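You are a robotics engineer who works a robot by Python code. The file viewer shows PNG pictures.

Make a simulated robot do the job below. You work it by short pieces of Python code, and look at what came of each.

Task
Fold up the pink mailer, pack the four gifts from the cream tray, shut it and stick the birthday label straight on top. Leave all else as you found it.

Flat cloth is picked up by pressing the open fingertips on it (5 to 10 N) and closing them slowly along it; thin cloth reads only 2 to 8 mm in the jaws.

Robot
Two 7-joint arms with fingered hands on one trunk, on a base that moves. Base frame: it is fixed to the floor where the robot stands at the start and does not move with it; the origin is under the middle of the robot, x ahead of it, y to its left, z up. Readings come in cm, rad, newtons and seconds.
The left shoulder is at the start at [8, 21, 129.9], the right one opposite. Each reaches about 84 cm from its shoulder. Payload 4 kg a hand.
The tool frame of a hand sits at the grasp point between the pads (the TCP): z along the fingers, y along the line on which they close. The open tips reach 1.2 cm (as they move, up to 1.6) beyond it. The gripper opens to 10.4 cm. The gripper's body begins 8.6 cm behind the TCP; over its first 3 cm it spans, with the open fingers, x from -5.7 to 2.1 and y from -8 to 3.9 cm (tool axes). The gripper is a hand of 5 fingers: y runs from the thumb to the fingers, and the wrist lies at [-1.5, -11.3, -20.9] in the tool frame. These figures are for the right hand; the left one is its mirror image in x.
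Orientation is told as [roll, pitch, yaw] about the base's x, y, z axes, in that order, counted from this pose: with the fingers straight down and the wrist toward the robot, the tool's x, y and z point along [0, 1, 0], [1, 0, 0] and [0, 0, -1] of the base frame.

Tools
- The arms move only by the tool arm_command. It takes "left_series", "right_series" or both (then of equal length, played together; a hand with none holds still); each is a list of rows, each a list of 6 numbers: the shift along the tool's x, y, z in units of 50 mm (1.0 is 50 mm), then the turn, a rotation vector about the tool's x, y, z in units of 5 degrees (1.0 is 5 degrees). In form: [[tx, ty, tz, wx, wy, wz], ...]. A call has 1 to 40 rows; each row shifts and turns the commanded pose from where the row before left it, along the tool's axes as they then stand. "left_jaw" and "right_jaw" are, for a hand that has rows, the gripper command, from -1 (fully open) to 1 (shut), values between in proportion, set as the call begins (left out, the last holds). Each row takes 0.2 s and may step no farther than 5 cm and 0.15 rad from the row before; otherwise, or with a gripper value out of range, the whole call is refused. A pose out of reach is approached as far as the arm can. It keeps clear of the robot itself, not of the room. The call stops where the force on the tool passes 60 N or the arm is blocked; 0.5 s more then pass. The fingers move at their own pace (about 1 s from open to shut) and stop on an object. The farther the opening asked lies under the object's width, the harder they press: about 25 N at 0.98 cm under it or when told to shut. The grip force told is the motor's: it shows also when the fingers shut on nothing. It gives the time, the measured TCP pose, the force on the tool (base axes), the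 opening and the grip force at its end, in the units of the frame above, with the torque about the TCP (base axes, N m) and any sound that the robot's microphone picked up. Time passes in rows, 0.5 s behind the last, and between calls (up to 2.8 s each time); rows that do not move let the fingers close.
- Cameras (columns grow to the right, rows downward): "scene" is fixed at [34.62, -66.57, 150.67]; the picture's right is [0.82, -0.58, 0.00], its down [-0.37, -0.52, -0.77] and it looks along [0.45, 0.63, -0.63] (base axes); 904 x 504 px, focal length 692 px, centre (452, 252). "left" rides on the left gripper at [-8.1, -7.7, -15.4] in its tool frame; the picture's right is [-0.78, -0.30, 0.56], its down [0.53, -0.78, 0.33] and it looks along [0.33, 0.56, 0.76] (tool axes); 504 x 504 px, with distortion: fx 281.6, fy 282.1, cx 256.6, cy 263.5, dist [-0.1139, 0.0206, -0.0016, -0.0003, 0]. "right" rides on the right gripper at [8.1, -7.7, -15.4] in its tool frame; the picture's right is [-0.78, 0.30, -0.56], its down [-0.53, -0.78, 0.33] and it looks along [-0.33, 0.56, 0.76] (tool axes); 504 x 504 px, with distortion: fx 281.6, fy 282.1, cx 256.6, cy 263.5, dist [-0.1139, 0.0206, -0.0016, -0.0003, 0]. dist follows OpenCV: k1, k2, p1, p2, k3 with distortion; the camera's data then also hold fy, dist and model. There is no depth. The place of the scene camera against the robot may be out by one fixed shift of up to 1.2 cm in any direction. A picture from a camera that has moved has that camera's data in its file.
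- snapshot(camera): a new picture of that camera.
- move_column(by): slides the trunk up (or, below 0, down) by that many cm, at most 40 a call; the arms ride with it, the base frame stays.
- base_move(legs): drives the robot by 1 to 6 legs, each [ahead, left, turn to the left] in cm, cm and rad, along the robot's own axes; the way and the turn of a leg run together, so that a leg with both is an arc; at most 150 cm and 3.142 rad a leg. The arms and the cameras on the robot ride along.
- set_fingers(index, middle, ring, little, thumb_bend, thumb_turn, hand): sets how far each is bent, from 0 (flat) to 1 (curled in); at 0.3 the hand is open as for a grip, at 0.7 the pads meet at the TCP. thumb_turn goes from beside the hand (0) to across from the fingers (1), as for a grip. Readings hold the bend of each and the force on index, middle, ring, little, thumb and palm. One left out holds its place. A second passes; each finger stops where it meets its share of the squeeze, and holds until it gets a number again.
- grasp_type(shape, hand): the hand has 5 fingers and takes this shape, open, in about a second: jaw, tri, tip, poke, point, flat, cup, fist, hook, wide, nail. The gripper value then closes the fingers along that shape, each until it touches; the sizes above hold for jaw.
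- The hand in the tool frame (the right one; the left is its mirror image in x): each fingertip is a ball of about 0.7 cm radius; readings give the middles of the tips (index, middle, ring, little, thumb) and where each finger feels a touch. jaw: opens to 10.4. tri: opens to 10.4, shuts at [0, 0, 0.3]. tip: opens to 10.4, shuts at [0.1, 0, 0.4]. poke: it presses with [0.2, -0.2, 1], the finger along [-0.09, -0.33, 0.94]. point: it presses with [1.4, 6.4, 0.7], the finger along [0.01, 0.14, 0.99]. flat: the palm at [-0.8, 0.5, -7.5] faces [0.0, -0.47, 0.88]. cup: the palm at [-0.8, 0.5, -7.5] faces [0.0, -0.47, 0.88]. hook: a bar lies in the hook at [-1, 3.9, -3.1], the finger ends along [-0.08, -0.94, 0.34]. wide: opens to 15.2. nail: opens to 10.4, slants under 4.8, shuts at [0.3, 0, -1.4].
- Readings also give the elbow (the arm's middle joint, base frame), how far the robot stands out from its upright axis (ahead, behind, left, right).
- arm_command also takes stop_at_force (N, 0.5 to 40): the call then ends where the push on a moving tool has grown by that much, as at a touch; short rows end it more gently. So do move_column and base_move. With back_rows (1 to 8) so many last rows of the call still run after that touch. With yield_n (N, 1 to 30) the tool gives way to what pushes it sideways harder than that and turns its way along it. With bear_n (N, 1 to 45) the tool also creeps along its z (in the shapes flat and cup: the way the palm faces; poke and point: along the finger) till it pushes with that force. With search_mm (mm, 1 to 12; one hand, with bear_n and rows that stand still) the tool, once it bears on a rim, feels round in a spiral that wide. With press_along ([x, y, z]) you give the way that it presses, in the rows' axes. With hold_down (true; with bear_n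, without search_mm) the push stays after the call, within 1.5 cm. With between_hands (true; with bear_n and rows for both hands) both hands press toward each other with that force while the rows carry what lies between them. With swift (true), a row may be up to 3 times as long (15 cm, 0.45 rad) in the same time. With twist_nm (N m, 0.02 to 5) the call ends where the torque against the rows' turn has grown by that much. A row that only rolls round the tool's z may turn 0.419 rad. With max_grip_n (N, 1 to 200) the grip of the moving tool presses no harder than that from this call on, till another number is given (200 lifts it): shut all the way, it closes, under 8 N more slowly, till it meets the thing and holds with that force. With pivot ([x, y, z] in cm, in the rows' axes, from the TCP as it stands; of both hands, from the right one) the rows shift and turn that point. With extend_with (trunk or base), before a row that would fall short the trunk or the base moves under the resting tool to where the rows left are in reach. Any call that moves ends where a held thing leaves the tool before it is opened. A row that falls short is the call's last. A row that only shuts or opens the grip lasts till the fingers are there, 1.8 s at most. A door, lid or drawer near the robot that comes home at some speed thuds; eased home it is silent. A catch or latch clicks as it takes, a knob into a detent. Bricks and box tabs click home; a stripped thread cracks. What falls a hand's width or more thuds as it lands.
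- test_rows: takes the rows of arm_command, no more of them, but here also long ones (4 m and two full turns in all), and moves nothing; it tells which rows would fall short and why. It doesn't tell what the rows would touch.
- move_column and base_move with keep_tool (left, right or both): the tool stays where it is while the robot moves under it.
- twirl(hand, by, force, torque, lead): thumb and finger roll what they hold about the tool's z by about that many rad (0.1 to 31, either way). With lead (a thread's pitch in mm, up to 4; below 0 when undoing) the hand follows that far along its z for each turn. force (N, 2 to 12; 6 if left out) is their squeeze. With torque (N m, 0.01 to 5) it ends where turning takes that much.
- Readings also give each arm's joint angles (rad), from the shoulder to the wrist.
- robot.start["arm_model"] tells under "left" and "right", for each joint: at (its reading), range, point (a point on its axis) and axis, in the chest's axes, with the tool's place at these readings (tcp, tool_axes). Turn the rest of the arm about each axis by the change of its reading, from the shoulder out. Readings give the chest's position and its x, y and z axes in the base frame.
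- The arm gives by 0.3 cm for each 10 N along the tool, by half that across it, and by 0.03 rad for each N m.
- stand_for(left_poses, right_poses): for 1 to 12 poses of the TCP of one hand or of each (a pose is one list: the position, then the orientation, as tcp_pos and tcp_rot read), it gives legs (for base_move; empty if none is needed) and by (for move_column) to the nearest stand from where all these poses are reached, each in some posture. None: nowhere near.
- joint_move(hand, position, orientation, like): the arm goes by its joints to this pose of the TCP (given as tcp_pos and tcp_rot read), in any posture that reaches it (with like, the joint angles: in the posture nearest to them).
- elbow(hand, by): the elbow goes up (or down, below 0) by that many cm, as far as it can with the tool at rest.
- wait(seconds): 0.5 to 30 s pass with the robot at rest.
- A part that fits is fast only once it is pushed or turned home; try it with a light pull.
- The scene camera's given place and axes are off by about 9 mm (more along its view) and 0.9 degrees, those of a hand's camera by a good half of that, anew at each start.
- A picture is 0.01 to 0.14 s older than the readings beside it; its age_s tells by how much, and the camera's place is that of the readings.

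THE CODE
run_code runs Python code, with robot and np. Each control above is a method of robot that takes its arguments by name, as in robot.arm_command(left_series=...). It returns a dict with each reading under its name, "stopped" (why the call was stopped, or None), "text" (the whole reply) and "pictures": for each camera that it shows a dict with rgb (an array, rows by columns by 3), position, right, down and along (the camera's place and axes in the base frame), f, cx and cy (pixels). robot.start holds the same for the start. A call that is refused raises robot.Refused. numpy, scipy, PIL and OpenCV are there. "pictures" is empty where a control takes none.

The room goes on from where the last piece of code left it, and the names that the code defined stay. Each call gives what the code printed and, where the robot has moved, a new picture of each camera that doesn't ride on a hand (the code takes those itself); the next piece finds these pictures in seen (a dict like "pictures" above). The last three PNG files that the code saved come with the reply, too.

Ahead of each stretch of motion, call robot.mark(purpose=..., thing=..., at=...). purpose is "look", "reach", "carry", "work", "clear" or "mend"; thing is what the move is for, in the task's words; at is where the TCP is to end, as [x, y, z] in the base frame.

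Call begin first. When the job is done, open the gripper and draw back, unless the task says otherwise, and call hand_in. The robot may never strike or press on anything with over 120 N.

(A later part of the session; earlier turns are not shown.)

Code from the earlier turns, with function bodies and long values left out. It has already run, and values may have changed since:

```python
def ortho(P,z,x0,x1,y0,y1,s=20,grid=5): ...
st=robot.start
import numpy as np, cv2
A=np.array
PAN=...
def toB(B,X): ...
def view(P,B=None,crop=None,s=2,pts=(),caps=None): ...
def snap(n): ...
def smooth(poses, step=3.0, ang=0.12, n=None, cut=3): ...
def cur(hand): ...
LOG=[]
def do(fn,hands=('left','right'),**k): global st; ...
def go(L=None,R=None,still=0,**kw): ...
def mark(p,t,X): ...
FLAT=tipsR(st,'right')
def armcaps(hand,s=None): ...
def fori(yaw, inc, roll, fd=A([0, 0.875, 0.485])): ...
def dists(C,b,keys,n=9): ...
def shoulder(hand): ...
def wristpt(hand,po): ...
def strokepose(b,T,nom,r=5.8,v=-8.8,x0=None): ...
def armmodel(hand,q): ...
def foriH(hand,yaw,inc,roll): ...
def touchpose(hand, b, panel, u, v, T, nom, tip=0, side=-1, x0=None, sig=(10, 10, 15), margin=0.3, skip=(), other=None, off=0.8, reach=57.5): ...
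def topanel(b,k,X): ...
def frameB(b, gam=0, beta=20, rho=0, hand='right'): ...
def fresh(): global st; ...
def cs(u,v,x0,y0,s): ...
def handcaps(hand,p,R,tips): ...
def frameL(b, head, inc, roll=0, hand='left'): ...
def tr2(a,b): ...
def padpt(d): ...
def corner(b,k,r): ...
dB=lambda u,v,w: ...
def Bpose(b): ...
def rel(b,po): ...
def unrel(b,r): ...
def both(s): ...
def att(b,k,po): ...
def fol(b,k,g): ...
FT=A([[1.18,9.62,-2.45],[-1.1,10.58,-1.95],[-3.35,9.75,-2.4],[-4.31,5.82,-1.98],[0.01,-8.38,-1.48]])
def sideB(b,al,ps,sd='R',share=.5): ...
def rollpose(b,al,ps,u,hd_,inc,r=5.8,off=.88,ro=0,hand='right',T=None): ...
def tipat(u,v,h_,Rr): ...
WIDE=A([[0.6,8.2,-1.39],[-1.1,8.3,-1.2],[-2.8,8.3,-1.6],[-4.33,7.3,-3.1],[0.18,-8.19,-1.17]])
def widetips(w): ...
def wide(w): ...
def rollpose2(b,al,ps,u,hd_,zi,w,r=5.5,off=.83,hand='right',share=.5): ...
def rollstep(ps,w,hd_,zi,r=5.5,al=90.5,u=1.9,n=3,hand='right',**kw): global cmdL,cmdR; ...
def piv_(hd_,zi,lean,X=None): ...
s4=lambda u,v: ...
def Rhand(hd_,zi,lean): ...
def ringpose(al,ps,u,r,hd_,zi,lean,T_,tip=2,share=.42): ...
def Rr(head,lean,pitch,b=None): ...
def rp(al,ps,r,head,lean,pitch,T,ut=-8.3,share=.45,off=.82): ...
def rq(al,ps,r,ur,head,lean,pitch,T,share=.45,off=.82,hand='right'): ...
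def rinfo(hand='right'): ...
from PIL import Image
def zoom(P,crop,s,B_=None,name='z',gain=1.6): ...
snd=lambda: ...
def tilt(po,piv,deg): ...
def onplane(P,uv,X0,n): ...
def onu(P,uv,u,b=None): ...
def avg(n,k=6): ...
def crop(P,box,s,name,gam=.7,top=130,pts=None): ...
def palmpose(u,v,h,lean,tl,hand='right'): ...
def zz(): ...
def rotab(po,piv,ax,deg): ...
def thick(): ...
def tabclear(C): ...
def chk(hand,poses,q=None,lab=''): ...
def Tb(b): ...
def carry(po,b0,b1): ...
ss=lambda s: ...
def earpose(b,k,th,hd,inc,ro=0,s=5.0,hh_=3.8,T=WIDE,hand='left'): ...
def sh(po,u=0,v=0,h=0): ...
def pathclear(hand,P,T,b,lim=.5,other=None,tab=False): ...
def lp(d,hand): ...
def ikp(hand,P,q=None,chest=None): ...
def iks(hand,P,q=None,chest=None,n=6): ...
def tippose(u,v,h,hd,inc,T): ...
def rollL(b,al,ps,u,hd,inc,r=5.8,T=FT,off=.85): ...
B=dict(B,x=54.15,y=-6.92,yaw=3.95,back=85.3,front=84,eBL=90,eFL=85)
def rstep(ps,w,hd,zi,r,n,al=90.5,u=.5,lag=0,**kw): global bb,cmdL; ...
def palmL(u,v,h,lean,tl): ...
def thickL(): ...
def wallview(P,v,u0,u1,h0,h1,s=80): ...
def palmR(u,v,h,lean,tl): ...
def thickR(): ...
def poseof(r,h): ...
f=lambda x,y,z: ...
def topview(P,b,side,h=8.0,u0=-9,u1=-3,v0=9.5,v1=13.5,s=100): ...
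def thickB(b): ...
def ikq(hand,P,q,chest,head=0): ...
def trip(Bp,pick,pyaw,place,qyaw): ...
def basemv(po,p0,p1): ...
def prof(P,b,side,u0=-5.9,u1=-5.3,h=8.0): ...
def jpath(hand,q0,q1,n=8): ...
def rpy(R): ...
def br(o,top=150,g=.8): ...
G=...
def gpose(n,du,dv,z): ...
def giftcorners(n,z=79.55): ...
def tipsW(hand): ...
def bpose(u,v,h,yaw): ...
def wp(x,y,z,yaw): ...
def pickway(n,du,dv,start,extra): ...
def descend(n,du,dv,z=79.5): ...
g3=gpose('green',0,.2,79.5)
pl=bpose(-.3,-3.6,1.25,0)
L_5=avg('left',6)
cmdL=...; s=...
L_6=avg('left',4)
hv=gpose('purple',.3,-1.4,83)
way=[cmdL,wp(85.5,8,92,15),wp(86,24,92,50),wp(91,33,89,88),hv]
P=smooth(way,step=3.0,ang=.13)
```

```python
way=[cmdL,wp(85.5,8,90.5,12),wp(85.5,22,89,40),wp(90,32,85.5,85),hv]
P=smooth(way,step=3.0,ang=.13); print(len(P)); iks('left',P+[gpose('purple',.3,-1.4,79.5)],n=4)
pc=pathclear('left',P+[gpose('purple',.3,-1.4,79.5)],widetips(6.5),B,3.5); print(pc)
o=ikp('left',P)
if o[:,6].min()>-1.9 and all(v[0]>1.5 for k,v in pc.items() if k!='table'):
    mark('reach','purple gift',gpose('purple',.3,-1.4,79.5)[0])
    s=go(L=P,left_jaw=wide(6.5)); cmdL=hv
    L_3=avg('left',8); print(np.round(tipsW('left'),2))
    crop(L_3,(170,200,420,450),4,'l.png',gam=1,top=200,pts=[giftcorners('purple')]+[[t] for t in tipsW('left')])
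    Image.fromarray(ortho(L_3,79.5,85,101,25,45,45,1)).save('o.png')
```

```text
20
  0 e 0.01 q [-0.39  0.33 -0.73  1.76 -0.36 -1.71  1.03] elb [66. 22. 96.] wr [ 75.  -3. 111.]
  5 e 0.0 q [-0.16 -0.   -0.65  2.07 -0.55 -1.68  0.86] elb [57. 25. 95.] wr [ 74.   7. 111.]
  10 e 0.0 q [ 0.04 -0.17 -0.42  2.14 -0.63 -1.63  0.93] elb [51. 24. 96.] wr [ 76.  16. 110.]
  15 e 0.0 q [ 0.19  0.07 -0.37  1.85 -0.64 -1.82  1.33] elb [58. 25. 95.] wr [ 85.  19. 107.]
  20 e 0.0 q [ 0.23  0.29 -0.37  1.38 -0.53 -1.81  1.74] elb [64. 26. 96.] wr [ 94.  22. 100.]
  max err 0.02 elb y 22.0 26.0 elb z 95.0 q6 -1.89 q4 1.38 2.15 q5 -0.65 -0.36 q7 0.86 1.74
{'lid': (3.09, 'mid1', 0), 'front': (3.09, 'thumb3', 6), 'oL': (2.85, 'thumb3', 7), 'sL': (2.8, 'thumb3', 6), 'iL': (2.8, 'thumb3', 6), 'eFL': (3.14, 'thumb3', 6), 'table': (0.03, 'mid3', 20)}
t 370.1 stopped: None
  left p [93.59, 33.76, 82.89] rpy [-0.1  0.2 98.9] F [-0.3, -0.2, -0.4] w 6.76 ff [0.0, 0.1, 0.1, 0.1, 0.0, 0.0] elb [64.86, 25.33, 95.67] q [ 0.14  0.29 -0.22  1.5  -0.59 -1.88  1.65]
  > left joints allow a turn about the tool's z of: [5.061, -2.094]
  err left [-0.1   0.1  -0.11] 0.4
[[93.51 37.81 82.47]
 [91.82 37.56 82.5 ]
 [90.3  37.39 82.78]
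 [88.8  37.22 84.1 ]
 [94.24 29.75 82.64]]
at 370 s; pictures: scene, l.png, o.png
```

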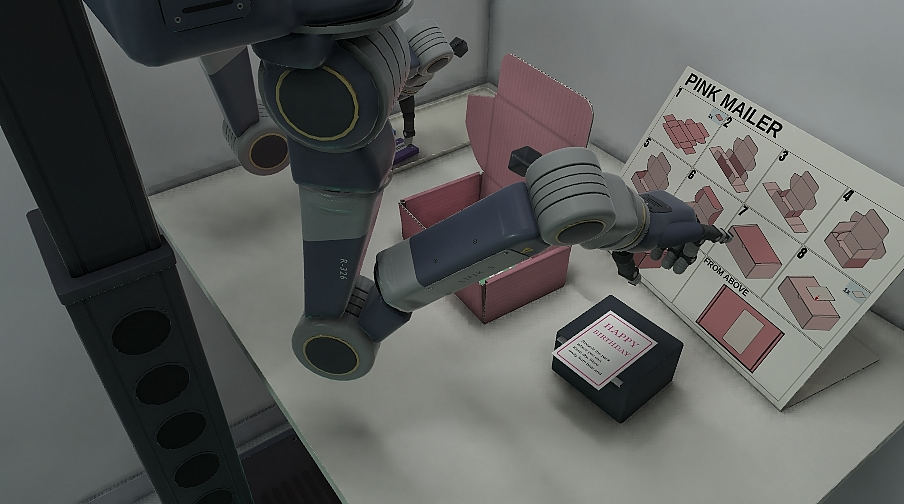

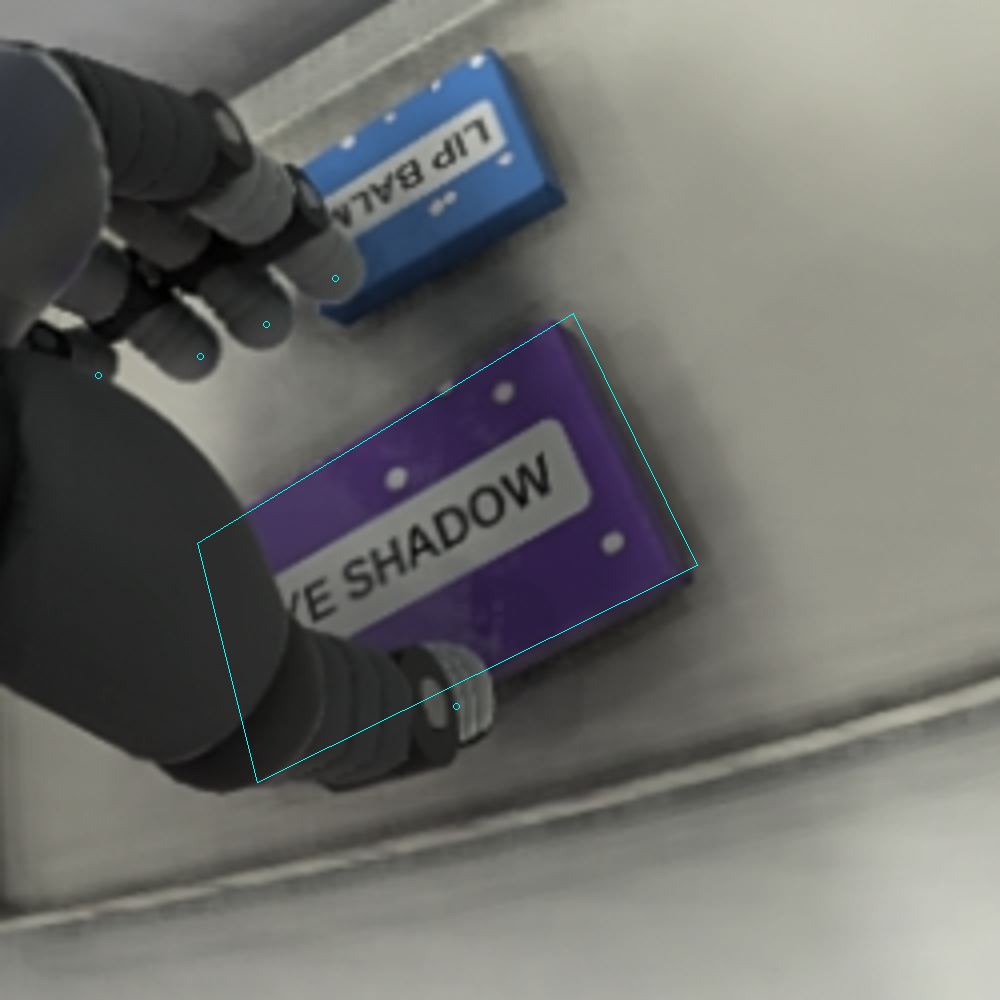

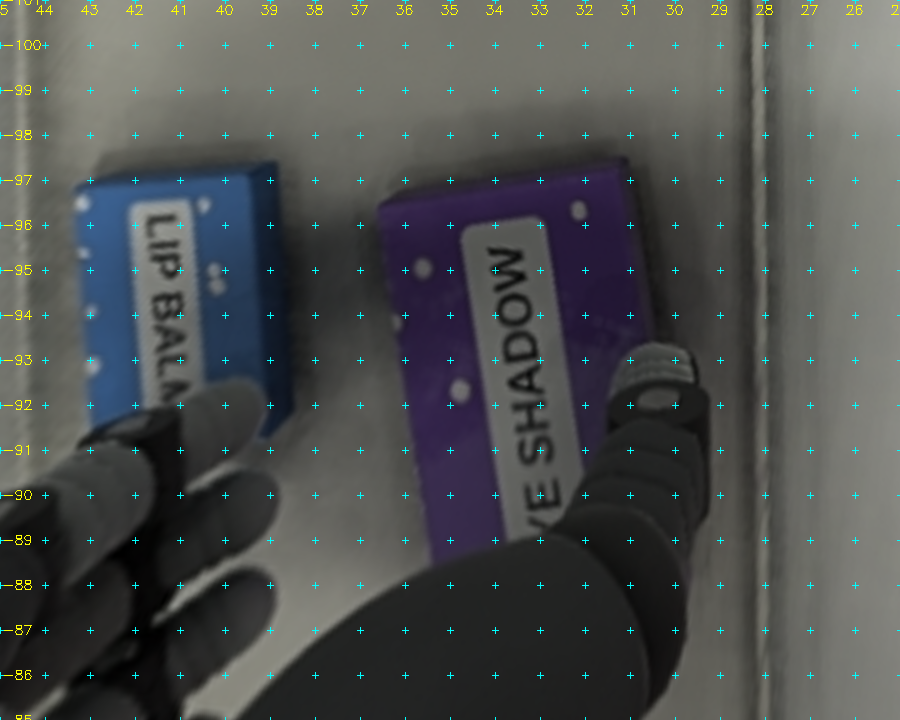

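```python
P=[cmdL]+[gpose('purple',d,-1.4,z) for d,z in ((.15,82),(.02,81),(0,80.3),(0,79.9),(0,79.68))]
s=go(L=P); cmdL=P[-1]
print(np.round(tipsW('left'),2),st.get('left_touch'))
if abs(s['left_ft_force'][2])<3 and not s['stopped']:
    s=do('arm_command',hands=('left',),left_series=[[0]*6],left_jaw=1,max_grip_n=9)
    print(np.round(tipsW('left'),2),st.get('left_touch'),st['left_finger_force'])
L_4=avg('left',4)
crop(L_4,(170,200,420,450),3.5,'l.png',gam=1,top=200,pts=[giftcorners('purple')]+[[t] for t in tipsW('left')])
```

```text
t 371.3 stopped: None
  left p [93.68, 33.35, 79.69] rpy [-0.1  0.2 98.7] F [0.4, -0.5, -0.3] w 6.76 ff [0.0, 0.1, 0.0, 0.0, 0.0, 0.1] elb [64.31, 25.21, 95.84] q [ 0.13  0.27 -0.22  1.41 -0.58 -1.8   1.72]
  > left joints allow a turn about the tool's z of: [4.887, -1.92]
  err left [-0.05 -0.01  0.01] 0.2
[[93.62 37.4  79.27]
 [91.93 37.16 79.3 ]
 [90.41 37.   79.58]
 [88.91 36.84 80.9 ]
 [94.31 29.34 79.44]] None
t 372.6 stopped: None
  left p [93.68, 33.34, 79.7] rpy [-0.1  0.2 98.7] F [-0.2, -0.6, -0.5] w 5.05 ff [2.3, 1.5, 1.0, 0.1, 5.0, 0.1] elb [64.31, 25.21, 95.84] q [ 0.13  0.27 -0.22  1.41 -0.58 -1.8   1.72]
  > left_mean force: [-0.1, 0.18, 0.11]
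  > left_touch: [[-0.53, 2.5, 0.45], [1.11, 2.46, 0.44], [2.65, 2.35, -0.07], -, [-0.02, -3.01, 0.33]]
  > right_mean force: [0.06, 0.11, -0.11]
  > left joints allow a turn about the tool's z of: [4.887, -1.92]
[[93.74 36.36 79.26]
 [92.19 36.14 79.3 ]
 [90.52 35.91 79.72]
 [88.95 35.47 80.82]
 [94.26 29.79 79.45]] [[-0.53, 2.5, 0.45], [1.11, 2.46, 0.44], [2.65, 2.35, -0.07], None, [-0.02, -3.01, 0.33]] 9.0
at 373 s; pictures: scene, l.png
```

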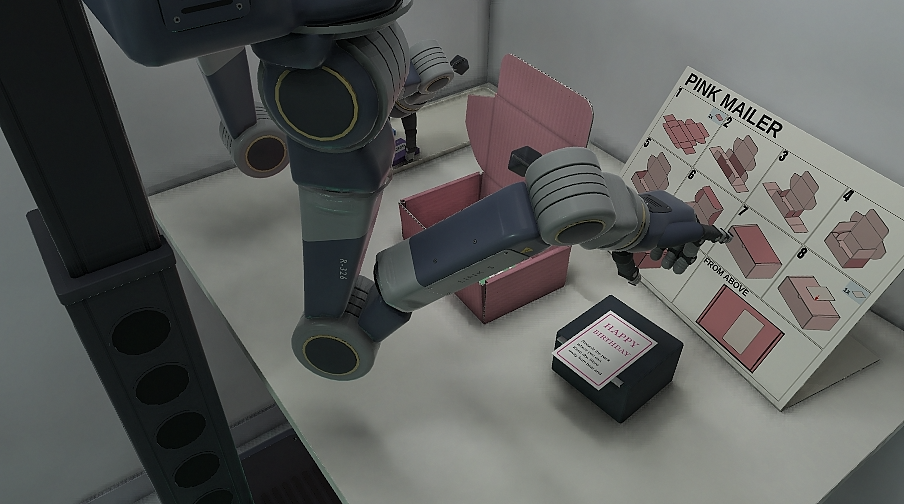

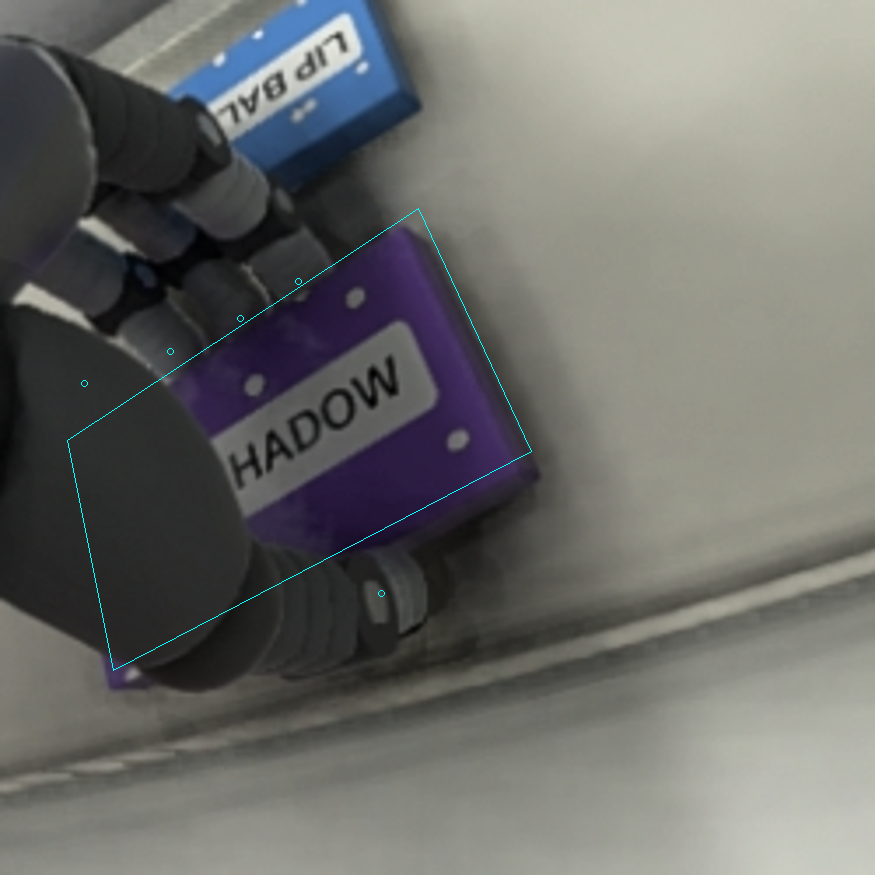

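```python
pl=bpose(-.2,-5.2,2.45,0)
way=[cmdL,gpose('purple',0,-1.2,83.5),wp(89,31,86.5,80),wp(85.5,21,89.5,38),wp(85.5,5,90.5,8),bpose(-.6,-5.2,10.5,0),bpose(-.2,-5.2,4.2,0)]
P=smooth(way,step=3.0,ang=.13)+[bpose(-.2,-5.2,h,0) for h in (3.4,2.9,2.6,2.45)]; print(len(P))
o=ikp('left',P); pc=pathclear('left',P,widetips(5.3),B,2.5,other=handcaps('right',*cur('right'),widetips(2.7))+armcaps('right')); print(o[:,6].min(),o[:,9].max(),pc)
def giftclear(P,off,half):
    m=99
    for p,R in P:
        for a in(-1,0,1):
            for b_ in(-1,0,1):
                X=toB(B,p+R@(A(off)+A([a*half[0],b_*half[1],0])))
                if abs(X[0])<9 and abs(X[1])<12.5 and (abs(X[0])>6.3 or abs(X[1])>9.8): m=min(m,X[2]-8.05)
    return m
gc=giftclear(P,(1.6,-.27,1.2),(5,2.65)); print(gc)
if o[:,6].min()>-1.93 and gc>1.2 and all(v[0]>1.0 for k,v in pc.items() if k not in('table','base')):
    mark('carry','purple gift',pl[0])
    s=go(L=P,still=2); cmdL=P[-1] if not s['stopped'] else cur('left'); snd()
    L_5=avg('left',6)
    Image.fromarray(view(L_5,B,(100,100,504,504),2.2)).save('v.png')
```

```text
27
-1.88 26.0 {'table': (0.19, 'mid3', 0), 'other': (7.1, 'cam', 'cam', 19), 'lid': (1.83, 'mid1', 22), 'back': (1.72, 'mid1', 26), 'base': (0.9, 'mid3', 26), 'front': (2.37, 'thumb1', 26)}
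2.507803214610302
t 378.4 stopped: None
  left p [87.3, -6.43, 80.56] rpy [ 0.1 -0.2 -3.1] F [0.1, -1.0, 0.2] w 4.81 ff [4.4, 2.7, 2.4, 0.0, 9.1, 0.1] elb [64.74, 22.81, 95.87] q [-0.38  0.25 -0.77  1.52 -0.41 -1.4   1.12]
  > left_mean force: [0.12, -0.74, 1.06]
  > left_touch: [[-0.62, 2.43, 0.32], [1.12, 2.29, 0.29], [2.72, 2.29, 0.16], -, [-0.06, -3.08, 0.32]]
  > right_mean force: [-0.01, 0.0, 0.07]
  > left joints allow a turn about the tool's z of: [4.014, -2.269]
  err left [-0.03 -0.05 -0.04] 0.3
[]
at 378 s; pictures: scene, v.png
```

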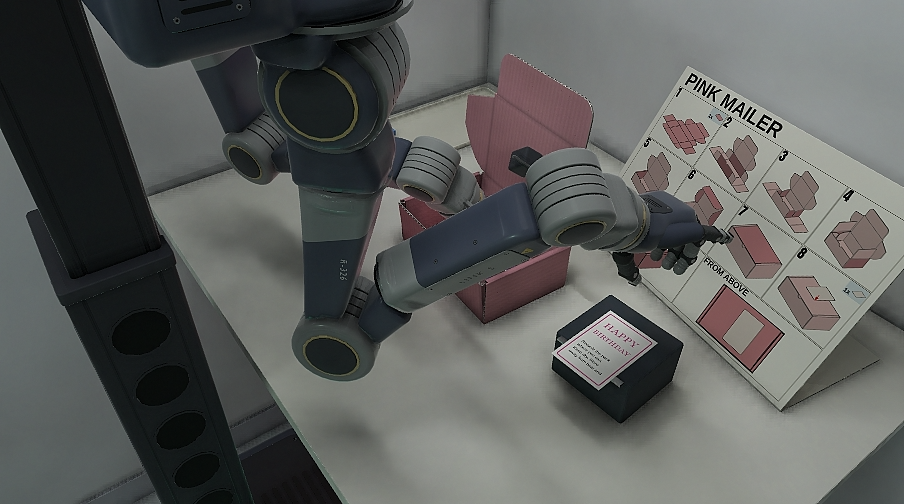

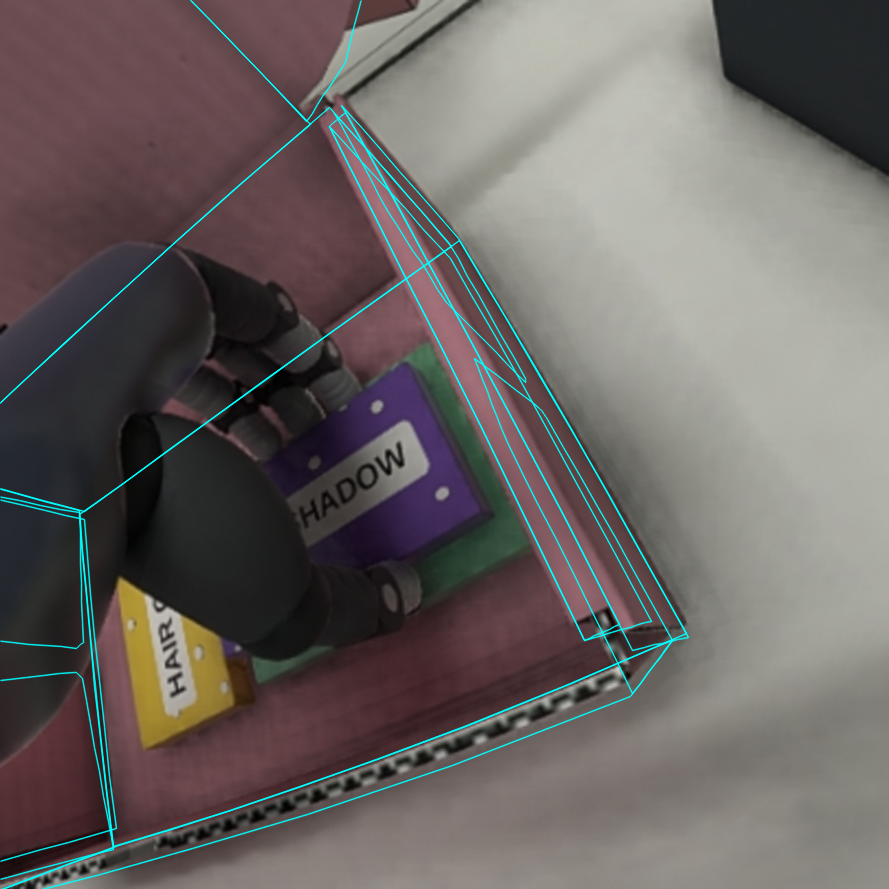

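```python
G['blue']['c']=A([94.4,41.1])
way=[cmdL,bpose(-.25,-5.2,5,0),bpose(-1.0,-4.5,11.5,0),wp(85,8,90.5,0),wp(85.5,25,89,3),wp(92,39.5,85.5,3),gpose('blue',0,-.7,81.5)]
P=[cmdL,cmdL,cmdL]+smooth(way,step=3.0,ang=.13)[1:]+[gpose('blue',0,-.7,z) for z in (80.5,79.9,79.68,79.62)]; print(len(P))
o=ikp('left',P); pc=pathclear('left',P,widetips(7.4),B,2.5); print(o[:,6].min(),o[:,9].max(),o[:,4].max(),pc)
if o[:,6].min()>-1.93 and all(v[0]>1.0 for k,v in pc.items() if k not in('table','base')):
    mark('reach','blue gift',P[-1][0])
    s=go(L=P,left_jaw=wide(7.4)); cmdL=P[-1] if not s['stopped'] else cur('left'); snd()
    print(np.round(tipsW('left'),2),st.get('left_touch'))
    L_7=avg('left',4)
    crop(L_7,(170,180,420,440),3.5,'l.png',gam=1,top=200,pts=[giftcorners('blue')]+[[t] for t in tipsW('left')])
```

```text
29
-1.67 26.0 2.26 {'base': (0.96, 'mid3', 0), 'front': (1.69, 'thumb2', 0), 'back': (1.36, 'mid2', 0), 'lid': (1.57, 'mid1', 3), 'table': (0.19, 'mid3', 28)}
t 385.7 stopped: None
  left p [94.39, 40.35, 79.7] rpy [0.1 0.  3.4] F [-0.1, -0.2, -0.9] w 7.28 ff [0.1, 0.1, 0.0, 0.0, 0.0, 0.0] elb [59.02, 23.53, 95.27] q [ 0.39  0.08  0.25  1.61  0.34 -1.15 -0.63]
  > left joints allow a turn about the tool's z of: [2.793, -3.491]
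  err left [-0.05 -0.05  0.08] 0.2
[]
[[98.83 40.01 79.26]
 [98.69 41.73 79.39]
 [98.81 43.28 79.71]
 [98.71 44.85 81.16]
 [89.92 40.08 79.36]] None
at 386 s; pictures: scene, l.png
```

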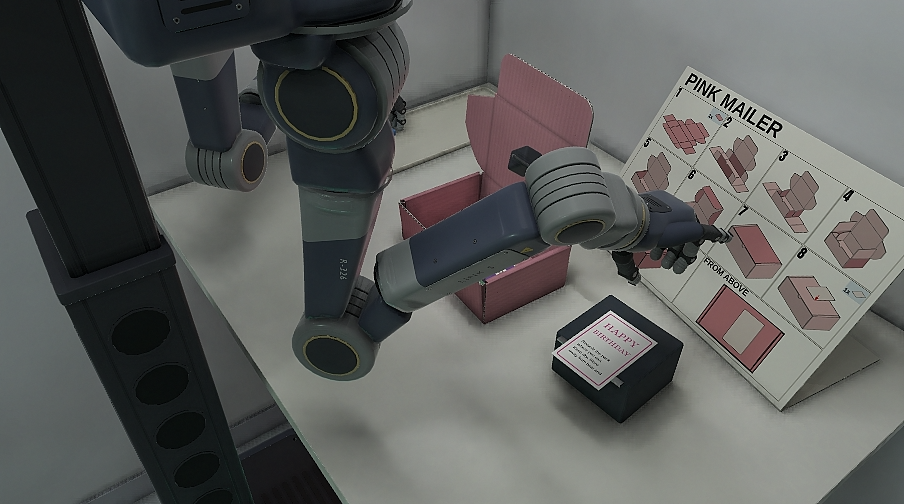

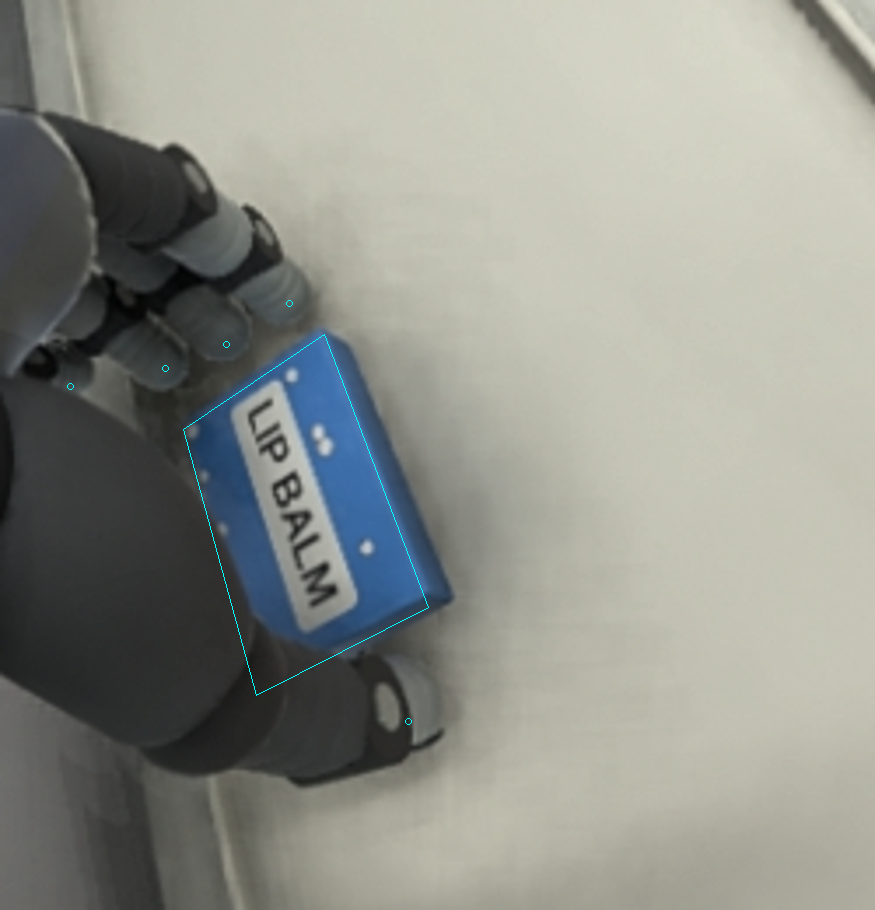

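```python
s=do('arm_command',hands=('left',),left_series=[[0]*6],left_jaw=1,max_grip_n=9)
print(np.round(tipsW('left'),2),st.get('left_touch'),st['left_finger_force'])
pl=bpose(-.1,3.8,2.45,0)
way=[cmdL,gpose('blue',-.2,-.8,83.5),wp(88,33,88,2),wp(85.5,20,90.5,0),bpose(-.8,4.2,11.5,0),bpose(-.1,3.8,4.2,0)]
P=smooth(way,step=3.0,ang=.13)+[bpose(-.1,3.8,h,0) for h in (3.4,2.9,2.6,2.45)]; print(len(P))
o=ikp('left',P); pc=pathclear('left',P,widetips(6),B,2.5); print(o[:,6].min(),o[:,9].max(),o[:,4].max(),pc)
gc=giftclear(P,(.7,0,1.2),(2,3)); print(gc)
ok=st['left_finger forces'][4]>2.5 and 5<st['left_gripper_width']<6.3
if ok and o[:,6].min()>-1.93 and gc>1.2 and all(v[0]>.8 for k,v in pc.items() if k not in('table','base')):
    mark('carry','blue gift',pl[0])
    s=go(L=P,still=2); cmdL=P[-1] if not s['stopped'] else cur('left'); snd()
    L_5=avg('left',6)
    Image.fromarray(view(L_5,B,(100,100,504,504),2.2)).save('v.png')
```

```text
t 387.3 stopped: None
  left p [94.35, 40.34, 79.68] rpy [0.1 0.  3.4] F [1.0, 1.5, 0.8] w 5.52 ff [5.2, 2.0, 1.6, 0.0, 8.4, 0.1] elb [59.28, 23.49, 95.03] q [ 0.39  0.08  0.25  1.61  0.34 -1.15 -0.63]
  > left_mean force: [-0.15, 0.13, 0.1]
  > left_touch: [[-0.54, 3.03, 0.41], [1.13, 2.88, 0.38], [2.69, 2.86, -0.1], -, [-0.02, -3.1, 0.38]]
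  > right_mean force: [0.18, 0.24, 0.27]
  > left joints allow a turn about the tool's z of: [2.793, -3.491]
[[97.77 39.99 79.29]
 [97.67 41.67 79.26]
 [97.45 43.33 79.64]
 [97.27 44.89 80.95]
 [90.77 40.06 79.39]] [[-0.54, 3.03, 0.41], [1.13, 2.88, 0.38], [2.69, 2.86, -0.1], None, [-0.02, -3.1, 0.38]] 9.3
24
-1.53 26.0 2.27 {'table': (0.14, 'mid3', 0), 'sL': (1.56, 'lit1', 23), 'iL': (1.56, 'lit1', 23), 'front': (2.28, 'thumb2', 23), 'back': (1.52, 'mid1', 23), 'lid': (1.63, 'mid1', 19), 'eBL': (1.85, 'lit1', 23), 'oL': (2.16, 'lit1', 23), 'base': (0.91, 'mid3', 23)}
2.5202334843636116
t 393.1 stopped: None
  left p [87.97, 2.43, 80.69] rpy [ 0.1 -0.1 -3.2] F [-0.6, 0.9, 3.5] w 5.44 ff [4.2, 2.8, 1.9, 0.0, 8.8, 0.0] elb [56.11, 25.62, 95.08] q [-0.19 -0.03 -0.6   1.75 -0.46 -1.25  0.78]
  > left_mean force: [0.01, 0.02, 0.54]
  > left_touch: [[-0.61, 2.85, 0.36], [1.02, 3.05, 0.7], [2.73, 2.77, -0.02], -, [0.05, -3.06, 0.35]]
  > right_mean force: [0.15, -0.31, 0.06]
  > left joints allow a turn about the tool's z of: [4.189, -1.222]
  err left [ 0.03 -0.17  0.09] 0.1
[]
at 393 s; pictures: scene, v.png
```

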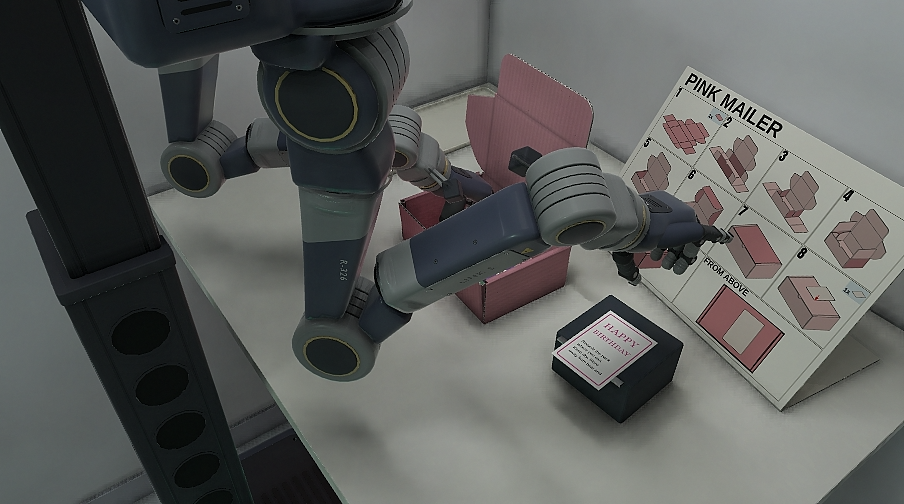

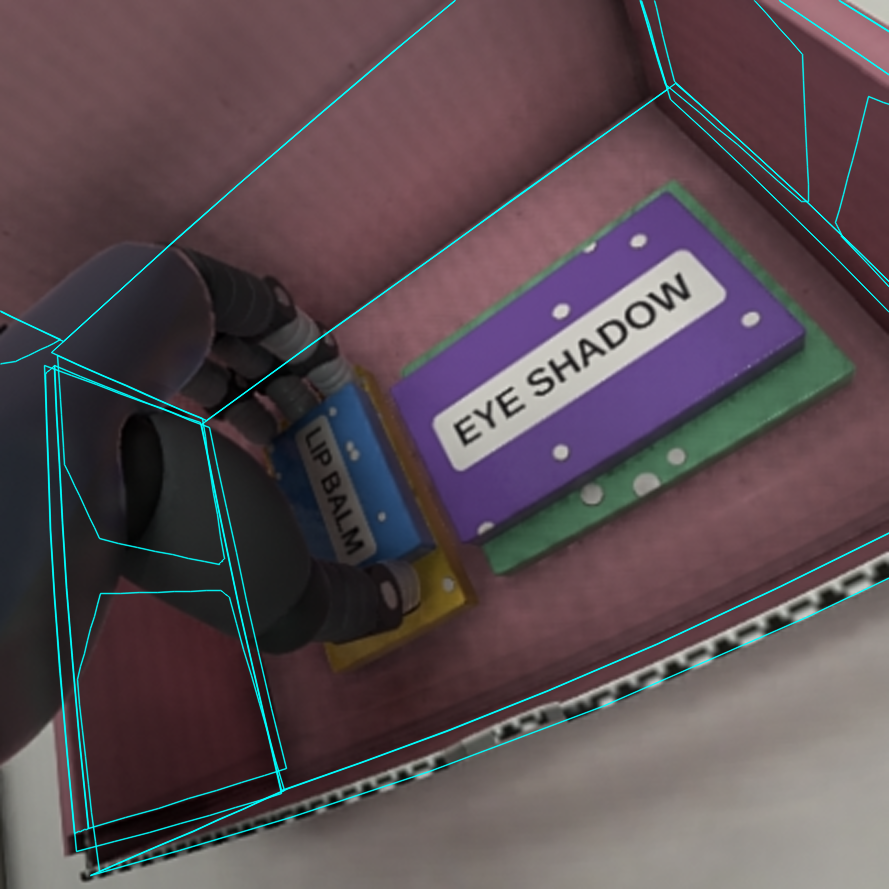

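```python
for i in (55,56,57,58,103,104):
    r=LOG[i][2]; h='right' if i<100 else 'left'; print(i,r[h+'_fingertips'],r[h+'_bend'])
print(FLAT,FT,WIDE,sep='\n')
# touches seen on flat/open fingers (tool frame)
for i,l in enumerate(LOG):
    r=l[2]
    for h in('left','right'):
        if h+'_touch' in r and r[h+'_bend'][0]<.2: print(i,h,r[h+'_bend'],r[h+'_touch'])
TF=A(LOG[57][2]['right_fingertips']); TF[3]=[-4.9,7.7,-3.6]; TF[4]=[0,-2.7,.33]
for c in handcaps('right',A([0,0,0.]),np.eye(3),TF): print(c[0],np.round(c[1],1),np.round(c[2],1),c[3])
print({k:v for k,v in PAN.items() if k in('lid','tuck','dR','front')})
```

```text
7], [-0.88, 10.61, -1.41], None, None, None]
7 right [0.0, 0.0, 0.0, 0.01, 0.7, 0.0] [[1.38, 10.01, -2.16], [-1.04, 10.8, -1.51], None, None, None]
8 right [0.0, 0.0, 0.0, 0.0, 0.7, 0.0] [[1.31, 9.66, -1.84], [-0.98, 10.89, -1.66], None, None, None]
9 right [0.0, 0.0, 0.0, 0.0, 0.7, 0.0] [[1.4, 9.73, -1.96], [-0.97, 10.69, -1.56], None, None, None]
10 right [0.0, 0.0, 0.0, 0.0, 0.7, 0.0] [None, [-1.03, 10.65, -1.59], None, None, None]
11 right [0.0, 0.0, 0.0, 0.0, 0.7, 0.0] [None, [-0.96, 10.69, -1.48], None, None, None]
15 right [0.01, 0.0, 0.0, 0.0, 0.7, 0.0] [None, [-0.93, 10.74, -1.43], None, None, None]
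16 right [0.01, 0.0, 0.0, 0.0, 0.7, 0.0] [[1.31, 9.62, -1.78], [-0.99, 10.73, -1.42], None, None, None]
17 right [0.0, 0.0, 0.0, 0.0, 0.7, 0.0] [None, [-0.99, 10.67, -1.49], None, None, None]
18 right [0.0, 0.0, 0.0, 0.0, 0.7, 0.0] [[1.28, 9.69, -1.77], [-1.03, 10.67, -1.49], None, None, None]
19 right [0.0, 0.0, 0.0, 0.0, 0.7, 0.0] [[1.32, 9.65, -1.77], [-0.89, 10.67, -1.54], None, None, None]
23 left [0.08, 0.0, 0.0, 0.36, 0.23, 1.0] [None, None, None, None, [0.86, -4.1, -3.12]]
24 left [0.0, 0.0, 0.0, 0.31, 0.26, 1.0] [[-1.13, 9.64, -1.79], [0.92, 11.06, -2.09], None, None, None]
24 right [0.0, 0.0, 0.0, 0.0, 0.7, 0.0] [[1.28, 6.69, -6.19], [-0.9, 7.78, -5.89], None, None, None]
25 left [0.0, 0.0, 0.01, 0.3, 0.29, 1.0] [None, [1.08, 11.22, -2.09], [3.18, 9.81, -1.81], None, None]
25 right [0.01, 0.0, 0.0, 0.0, 0.7, 0.0] [[1.13, 9.08, -4.18], [-0.91, 10.05, -3.79], None, None, None]
26 left [0.0, 0.0, 0.0, 0.16, 0.29, 1.0] [None, [1.11, 11.23, -2.22], [3.27, 9.94, -1.89], None, None]
26 right [0.01, 0.0, 0.0, 0.0, 0.32, 0.0] [[1.61, 10.21, -2.41], None, None, None, None]
27 left [0.0, 0.0, 0.0, 0.14, 0.28, 1.0] [None, [1.13, 11.21, -2.17], None, None, None]
27 right [0.0, 0.0, 0.0, 0.0, 0.7, 0.0] [[1.57, 10.42, -2.5], None, None, None, None]
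28 left [0.0, 0.0, 0.0, 0.02, 0.28, 1.0] [None, [1.12, 11.18, -2.18], [3.33, 9.84, -1.89], None, None]
29 left [0.0, 0.0, 0.0, 0.02, 0.28, 1.0] [[-1.23, 9.7, -1.87], [1.1, 11.17, -2.25], [3.3, 9.92, -1.85], None, None]
30 left [0.0, 0.0, 0.0, 0.01, 0.28, 1.0] [None, [1.1, 11.14, -2.21], [3.25, 10.03, -1.88], None, None]
31 left [0.0, 0.0, 0.0, 0.01, 0.28, 1.0] [[-1.24, 9.83, -1.94], [1.13, 11.17, -2.27], [3.33, 10.21, -1.96], None, None]
32 left [0.0, 0.0, 0.0, 0.0, 0.28, 1.0] [None, [1.07, 11.2, -2.15], [3.29, 9.96, -2.01], None, None]
32 right [0.0, 0.95, 0.95, 0.95, 0.86, 0.97] [[-0.13, 10.78, -3.15], None, None, None, None]
33 left [0.01, 0.0, 0.0, 0.0, 0.28, 1.0] [[-1.21, 9.67, -1.77], [0.98, 11.17, -2.07], [3.2, 9.84, -1.9], None, None]
33 right [0.0, 0.95, 0.95, 0.95, 0.86, 0.97] [[0.87, 10.62, -2.79], None, None, None, None]
34 left [0.0, 0.0, 0.0, 0.0, 0.24, 1.0] [[-1.17, 9.68, -1.93], [0.98, 11.35, -2.17], [3.22, 9.98, -1.98], None, None]
34 right [0.0, 0.95, 0.95, 0.95, 0.86, 0.97] [[1.61, 10.9, -3.13], None, None, None, None]
35 left [0.0, 0.0, 0.0, 0.0, 0.25, 1.0] [None, [1.13, 11.29, -2.31], None, None, [0.68, -2.79, -6.48]]
35 right [0.0, 0.95, 0.95, 0.95, 0.86, 0.97] [[2.21, 10.72, -3.21], None, None, None, None]
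36 left [0.0, 0.0, 0.0, 0.0, 0.26, 1.0] [[-1.19, 9.78, -1.97], [1.09, 11.35, -2.42], None, None, [0.71, -2.7, -6.57]]
37 left [0.0, 0.0, 0.0, 0.0, 0.26, 1.0] [[-1.24, 9.81, -1.94], [1.08, 11.3, -2.33], None, None, [0.68, -2.73, -6.57]]
38 left [0.0, 0.01, 0.0, 0.0, 0.26, 1.0] [None, [1.14, 10.64, -1.27], None, None, None]
39 left [0.0, 0.0, 0.0, 0.0, 0.26, 1.0] [None, [0.9, 10.69, -1.43], None, None, None]
40 left [0.0, 0.0, 0.0, 0.0, 0.26, 1.0] [None, [0.83, 10.65, -1.38], None, None, None]
41 left [0.0, 0.0, 0.0, 0.0, 0.26, 1.0] [None, [1.11, 10.91, -1.69], None, None, None]
41 right [0.03, 0.05, 0.02, 0.3, 0.0, 1.0] [[1.03, 8.34, -1.97], None, None, None, None]
42 left [0.0, 0.0, 0.0, 0.0, 0.26, 1.0] [None, [1.15, 10.84, -1.72], None, None, None]
42 right [0.0, 0.03, 0.02, 0.3, 0.0, 1.0] [None, [-0.95, 9.68, -1.28], None, None, [0.25, -7.47, -1.38]]
43 left [0.0, 0.0, 0.0, 0.0, 0.26, 1.0] [None, [1.01, 11.03, -1.92], None, None, None]
43 right [0.02, 0.03, 0.02, 0.3, 0.0, 1.0] [None, None, None, None, [0.11, -7.6, -1.26]]
44 left [0.0, 0.0, 0.0, 0.0, 0.26, 1.0] [None, [0.97, 10.98, -1.89], None, None, None]
44 right [0.02, 0.2, 0.02, 0.3, 0.0, 1.0] [None, [-1.07, 7.11, -0.84], None, None, [0.15, -7.59, -1.25]]
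45 left [0.0, 0.0, 0.0, 0.0, 0.26, 1.0] [None, [0.62, 10.89, -1.74], None, None, [-0.48, -2.07, -7.03]]
45 right [0.02, 0.15, 0.02, 0.3, 0.0, 1.0] [None, [-0.9, 7.43, -1.79], None, None, None]
46 left [0.0, 0.0, 0.0, 0.0, 0.26, 1.0] [None, [1.51, 10.81, -1.64], None, None, [-0.42, -2.09, -7.01]]
47 left [0.0, 0.0, 0.0, 0.0, 0.26, 1.0] [None, [1.02, 10.75, -1.52], None, None, [-0.48, -2.15, -6.96]]
47 right [0.01, 0.19, 0.02, 0.31, 0.0, 1.0] [None, [-0.81, 6.98, -1.4], None, [-4.79, 5.59, -1.79], None]
48 left [0.0, 0.0, 0.0, 0.0, 0.26, 1.0] [None, [0.62, 10.95, -1.82], None, None, None]
48 right [0.02, 0.17, 0.02, 0.33, 0.0, 1.0] [None, [-0.24, 7.42, -0.27], None, [-5.17, 3.46, -5.29], None]
49 right [0.02, 0.18, 0.02, 0.31, 0.0, 1.0] [None, [-1.11, 7.34, -0.19], None, [-4.69, 5.65, -1.74], None]
50 right [0.02, 0.18, 0.02, 0.31, 0.0, 1.0] [None, [-1.05, 7.21, -0.08], None, [-4.66, 5.62, -1.8], None]
51 right [0.02, 0.18, 0.02, 0.31, 0.0, 1.0] [None, [-1.12, 7.22, -0.08], None, [-4.69, 5.61, -1.76], None]
52 right [0.02, 0.18, 0.02, 0.31, 0.0, 1.0] [None, [-1.1, 7.44, -0.25], None, [-4.73, 5.67, -1.8], None]
53 right [0.02, 0.16, 0.02, 0.27, 0.0, 1.0] [None, None, None, [-5.16, 3.35, -5.8], None]
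54 right [0.02, 0.16, 0.02, 0.36, 0.0, 1.0] [None, None, None, [-5.13, 3.2, -5.49], None]
55 right [0.0, 0.0, 0.0, 0.29, 0.0, 1.0] [None, None, None, [-4.88, 4.92, -3.29], None]
58 right [0.02, 0.01, 0.0, 0.3, 0.0, 1.0] [[1.56, 10.21, -2.17], [-0.63, 11.22, -1.68], None, None, None]
59 right [0.0, 0.0, 0.0, 0.3, 0.0, 1.0] [None, [-0.72, 11.38, -1.85], None, None, None]
60 right [0.0, 0.0, 0.0, 0.3, 0.0, 1.0] [None, [-0.79, 10.62, -1.43], None, None, None]
61 right [0.14, 0.15, 0.13, 0.0, 0.0, 1.0] [[0.55, 8.08, -0.88], [-1.1, 8.32, -0.78], None, None, None]
99 left [0.14, 0.15, 0.13, 0.0, 0.0, 1.0] [None, None, None, [4.95, 8.43, -3.83], None]
100 left [0.14, 0.16, 0.13, 0.0, 0.0, 1.0] [[-1.31, 8.14, -2.93], None, None, None, None]
103 left [0.0, 0.0, 0.0, 0.31, 0.0, 1.0] [[-1.6, 10.35, -2.3], None, None, None, None]
104 left [0.0, 0.0, 0.0, 0.31, 0.0, 1.0] [None, [1.1, 10.81, -1.48], None, None, None]
105 left [0.14, 0.16, 0.13, 0.0, 0.0, 1.0] [[-0.76, 8.3, -0.8], [0.65, 8.71, -0.61], None, None, None]
idx1 [ 1.   1.5 -7. ] [ 1.1  5.5 -5.2] 0.95
idx2 [ 1.1  5.5 -5.2] [ 1.1  8.3 -3.5] 0.85
idx3 [ 1.1  8.3 -3.5] [ 1.2  9.6 -2.4] 0.72
mid1 [-1.   2.  -6.8] [-1.   6.  -4.5] 0.95
mid2 [-1.   6.  -4.5] [-1.1  9.  -2.8] 0.85
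mid3 [-1.1  9.  -2.8] [-1.1 10.5 -1.9] 0.72
ring1 [-2.9  1.5 -7. ] [-3.1  5.4 -4.8] 0.95
ring2 [-3.1  5.4 -4.8] [-3.3  8.3 -3.2] 0.85
ring3 [-3.3  8.3 -3.2] [-3.4  9.8 -2.4] 0.72
lit1 [-4.7  0.4 -7.4] [-4.8  3.8 -5.6] 0.95
lit2 [-4.8  3.8 -5.6] [-4.9  6.4 -4.3] 0.85
lit3 [-4.9  6.4 -4.3] [-4.9  7.7 -3.6] 0.72
thumb1 [ 0.3 -2.3 -9.3] [ 0.2 -4.1 -4.8] 1.35
thumb2 [ 0.2 -4.1 -4.8] [ 0.1 -3.7 -1.4] 1.0
thumb3 [ 0.1 -3.7 -1.4] [ 0.  -2.7  0.3] 0.78
palm [ 0.7  1.5 -8.4] [ -0.   -4.3 -11.6] 1.6
palm [-1.7  1.5 -8.4] [ -1.7  -4.3 -11.6] 1.6
palm [-4.2  1.5 -8.4] [ -3.4  -4.3 -11.6] 1.6
wrist [ -1.5  -5.8 -13.6] [ -1.5 -11.3 -20.9] 4.2
cam [  8.1  -8.2 -16.4] [  5.   -8.2 -16.8] 2.4
{'front': ('base', (-7.4, 0), (0, 1), [(-7.4, -11.15), (-15.15, -11.15), (-15.15, 11.15), (-7.4, 11.15)]), 'lid': ('back', (15.15, 0), (0, -1), [(15.15, -10.4), (29.55, -10.4), (29.55, 10.4), (15.15, 10.4)]), 'tuck': ('lid', (29.55, 0), (0, -1), [(29.55, -9.95), (34.6, -9.95), (36.05, -9.35), (36.65, -7.95), (36.65, 7.95), (36.05, 9.35), (34.6, 9.95), (29.55, 9.95)]), 'dR': ('lid', (0, -10.4), (-1, 0), [(15.3, -10.4), (15.9, -12.3), (18, -14.9), (21.4, -17.25), (26.5, -17.25), (28.8, -10.4)])}
at 393 s; pictures: none, as the robot has not moved
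```

```python
print(st['text'])
P=snap('scene'); 
from PIL import Image
Image.fromarray(P['rgb']).save('s.png')
PL=snap('left'); Image.fromarray(PL['rgb']).resize((1008,1008)).save('l.png')
PR=snap('right'); Image.fromarray(PR['rgb']).resize((1008,1008)).save('r.png')
```

```text
time_s: 393.1
left_tcp_pos: [87.97, 2.43, 80.69]
left_tcp_rot: [0.001, -0.002, -0.055]
left_ft_force: [-0.6, 0.9, 3.5]
left_mean force: [0.01, 0.02, 0.54]
left_wrist_torque: [0.02, -0.03, -0.02]
left_gripper_width: 5.44
left_finger_force: 9.4
left_shape: wide
left_bend: [0.49, 0.49, 0.51, 0.53, 0.49, 1.0]
left_finger forces: [4.2, 2.8, 1.9, 0.0, 8.8, 0.0]
left_fingertips: [[-0.56, 3.39, 0.39], [1.13, 3.39, 0.42], [2.7, 3.31, 0.02], [4.24, 3.16, -1.21], [-0.05, -3.58, 0.27]]
left_touch: [[-0.61, 2.85, 0.36], [1.02, 3.05, 0.7], [2.73, 2.77, -0.02], -, [0.05, -3.06, 0.35]]
left_joint angles: [-0.19, -0.033, -0.595, 1.751, -0.463, -1.246, 0.78]
left_elbow: [56.11, 25.62, 95.08]
right_tcp_pos: [88.26, -30.67, 97.95]
right_tcp_rot: [0.007, -0.261, -0.003]
right_ft_force: [-0.7, -0.7, -0.6]
right_mean force: [0.15, -0.31, 0.06]
right_wrist_torque: [-0.01, -0.03, 0.0]
right_gripper_width: 2.69
right_finger_force: 0.0
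right_shape: fingers
right_bend: [0.6, 0.6, 0.6, 0.11, 0.6, 1.0]
right_finger forces: [0.0, 0.1, 0.1, 0.0, 0.0, 0.0]
right_fingertips: [[0.61, 1.99, 0.37], [-1.11, 1.99, 0.43], [-2.64, 2.04, -0.04], [-4.91, 6.96, -2.86], [0.01, -2.08, 0.26]]
right_joint angles: [0.784, -0.01, 0.0, 2.253, 0.6, -1.522, -0.592]
right_elbow: [56.36, -16.44, 95.31]
left joints allow a turn about the tool's z of: [4.189, -1.222]
trunk travel left (down, up): [-62.6, 21.4]
robot x, y, heading: [50.23, 3.26, -0.009]
stands out: [45.6, 27.0, 29.3, 40.1]
chest position: [50.35, 3.14, 125.16]
chest axes: [[0.9999, -0.0109, -0.0011], [0.0109, 0.9999, 0.0005], [0.0011, -0.0006, 1.0]]
at 393 s; pictures: s.png, l.png, r.png
```

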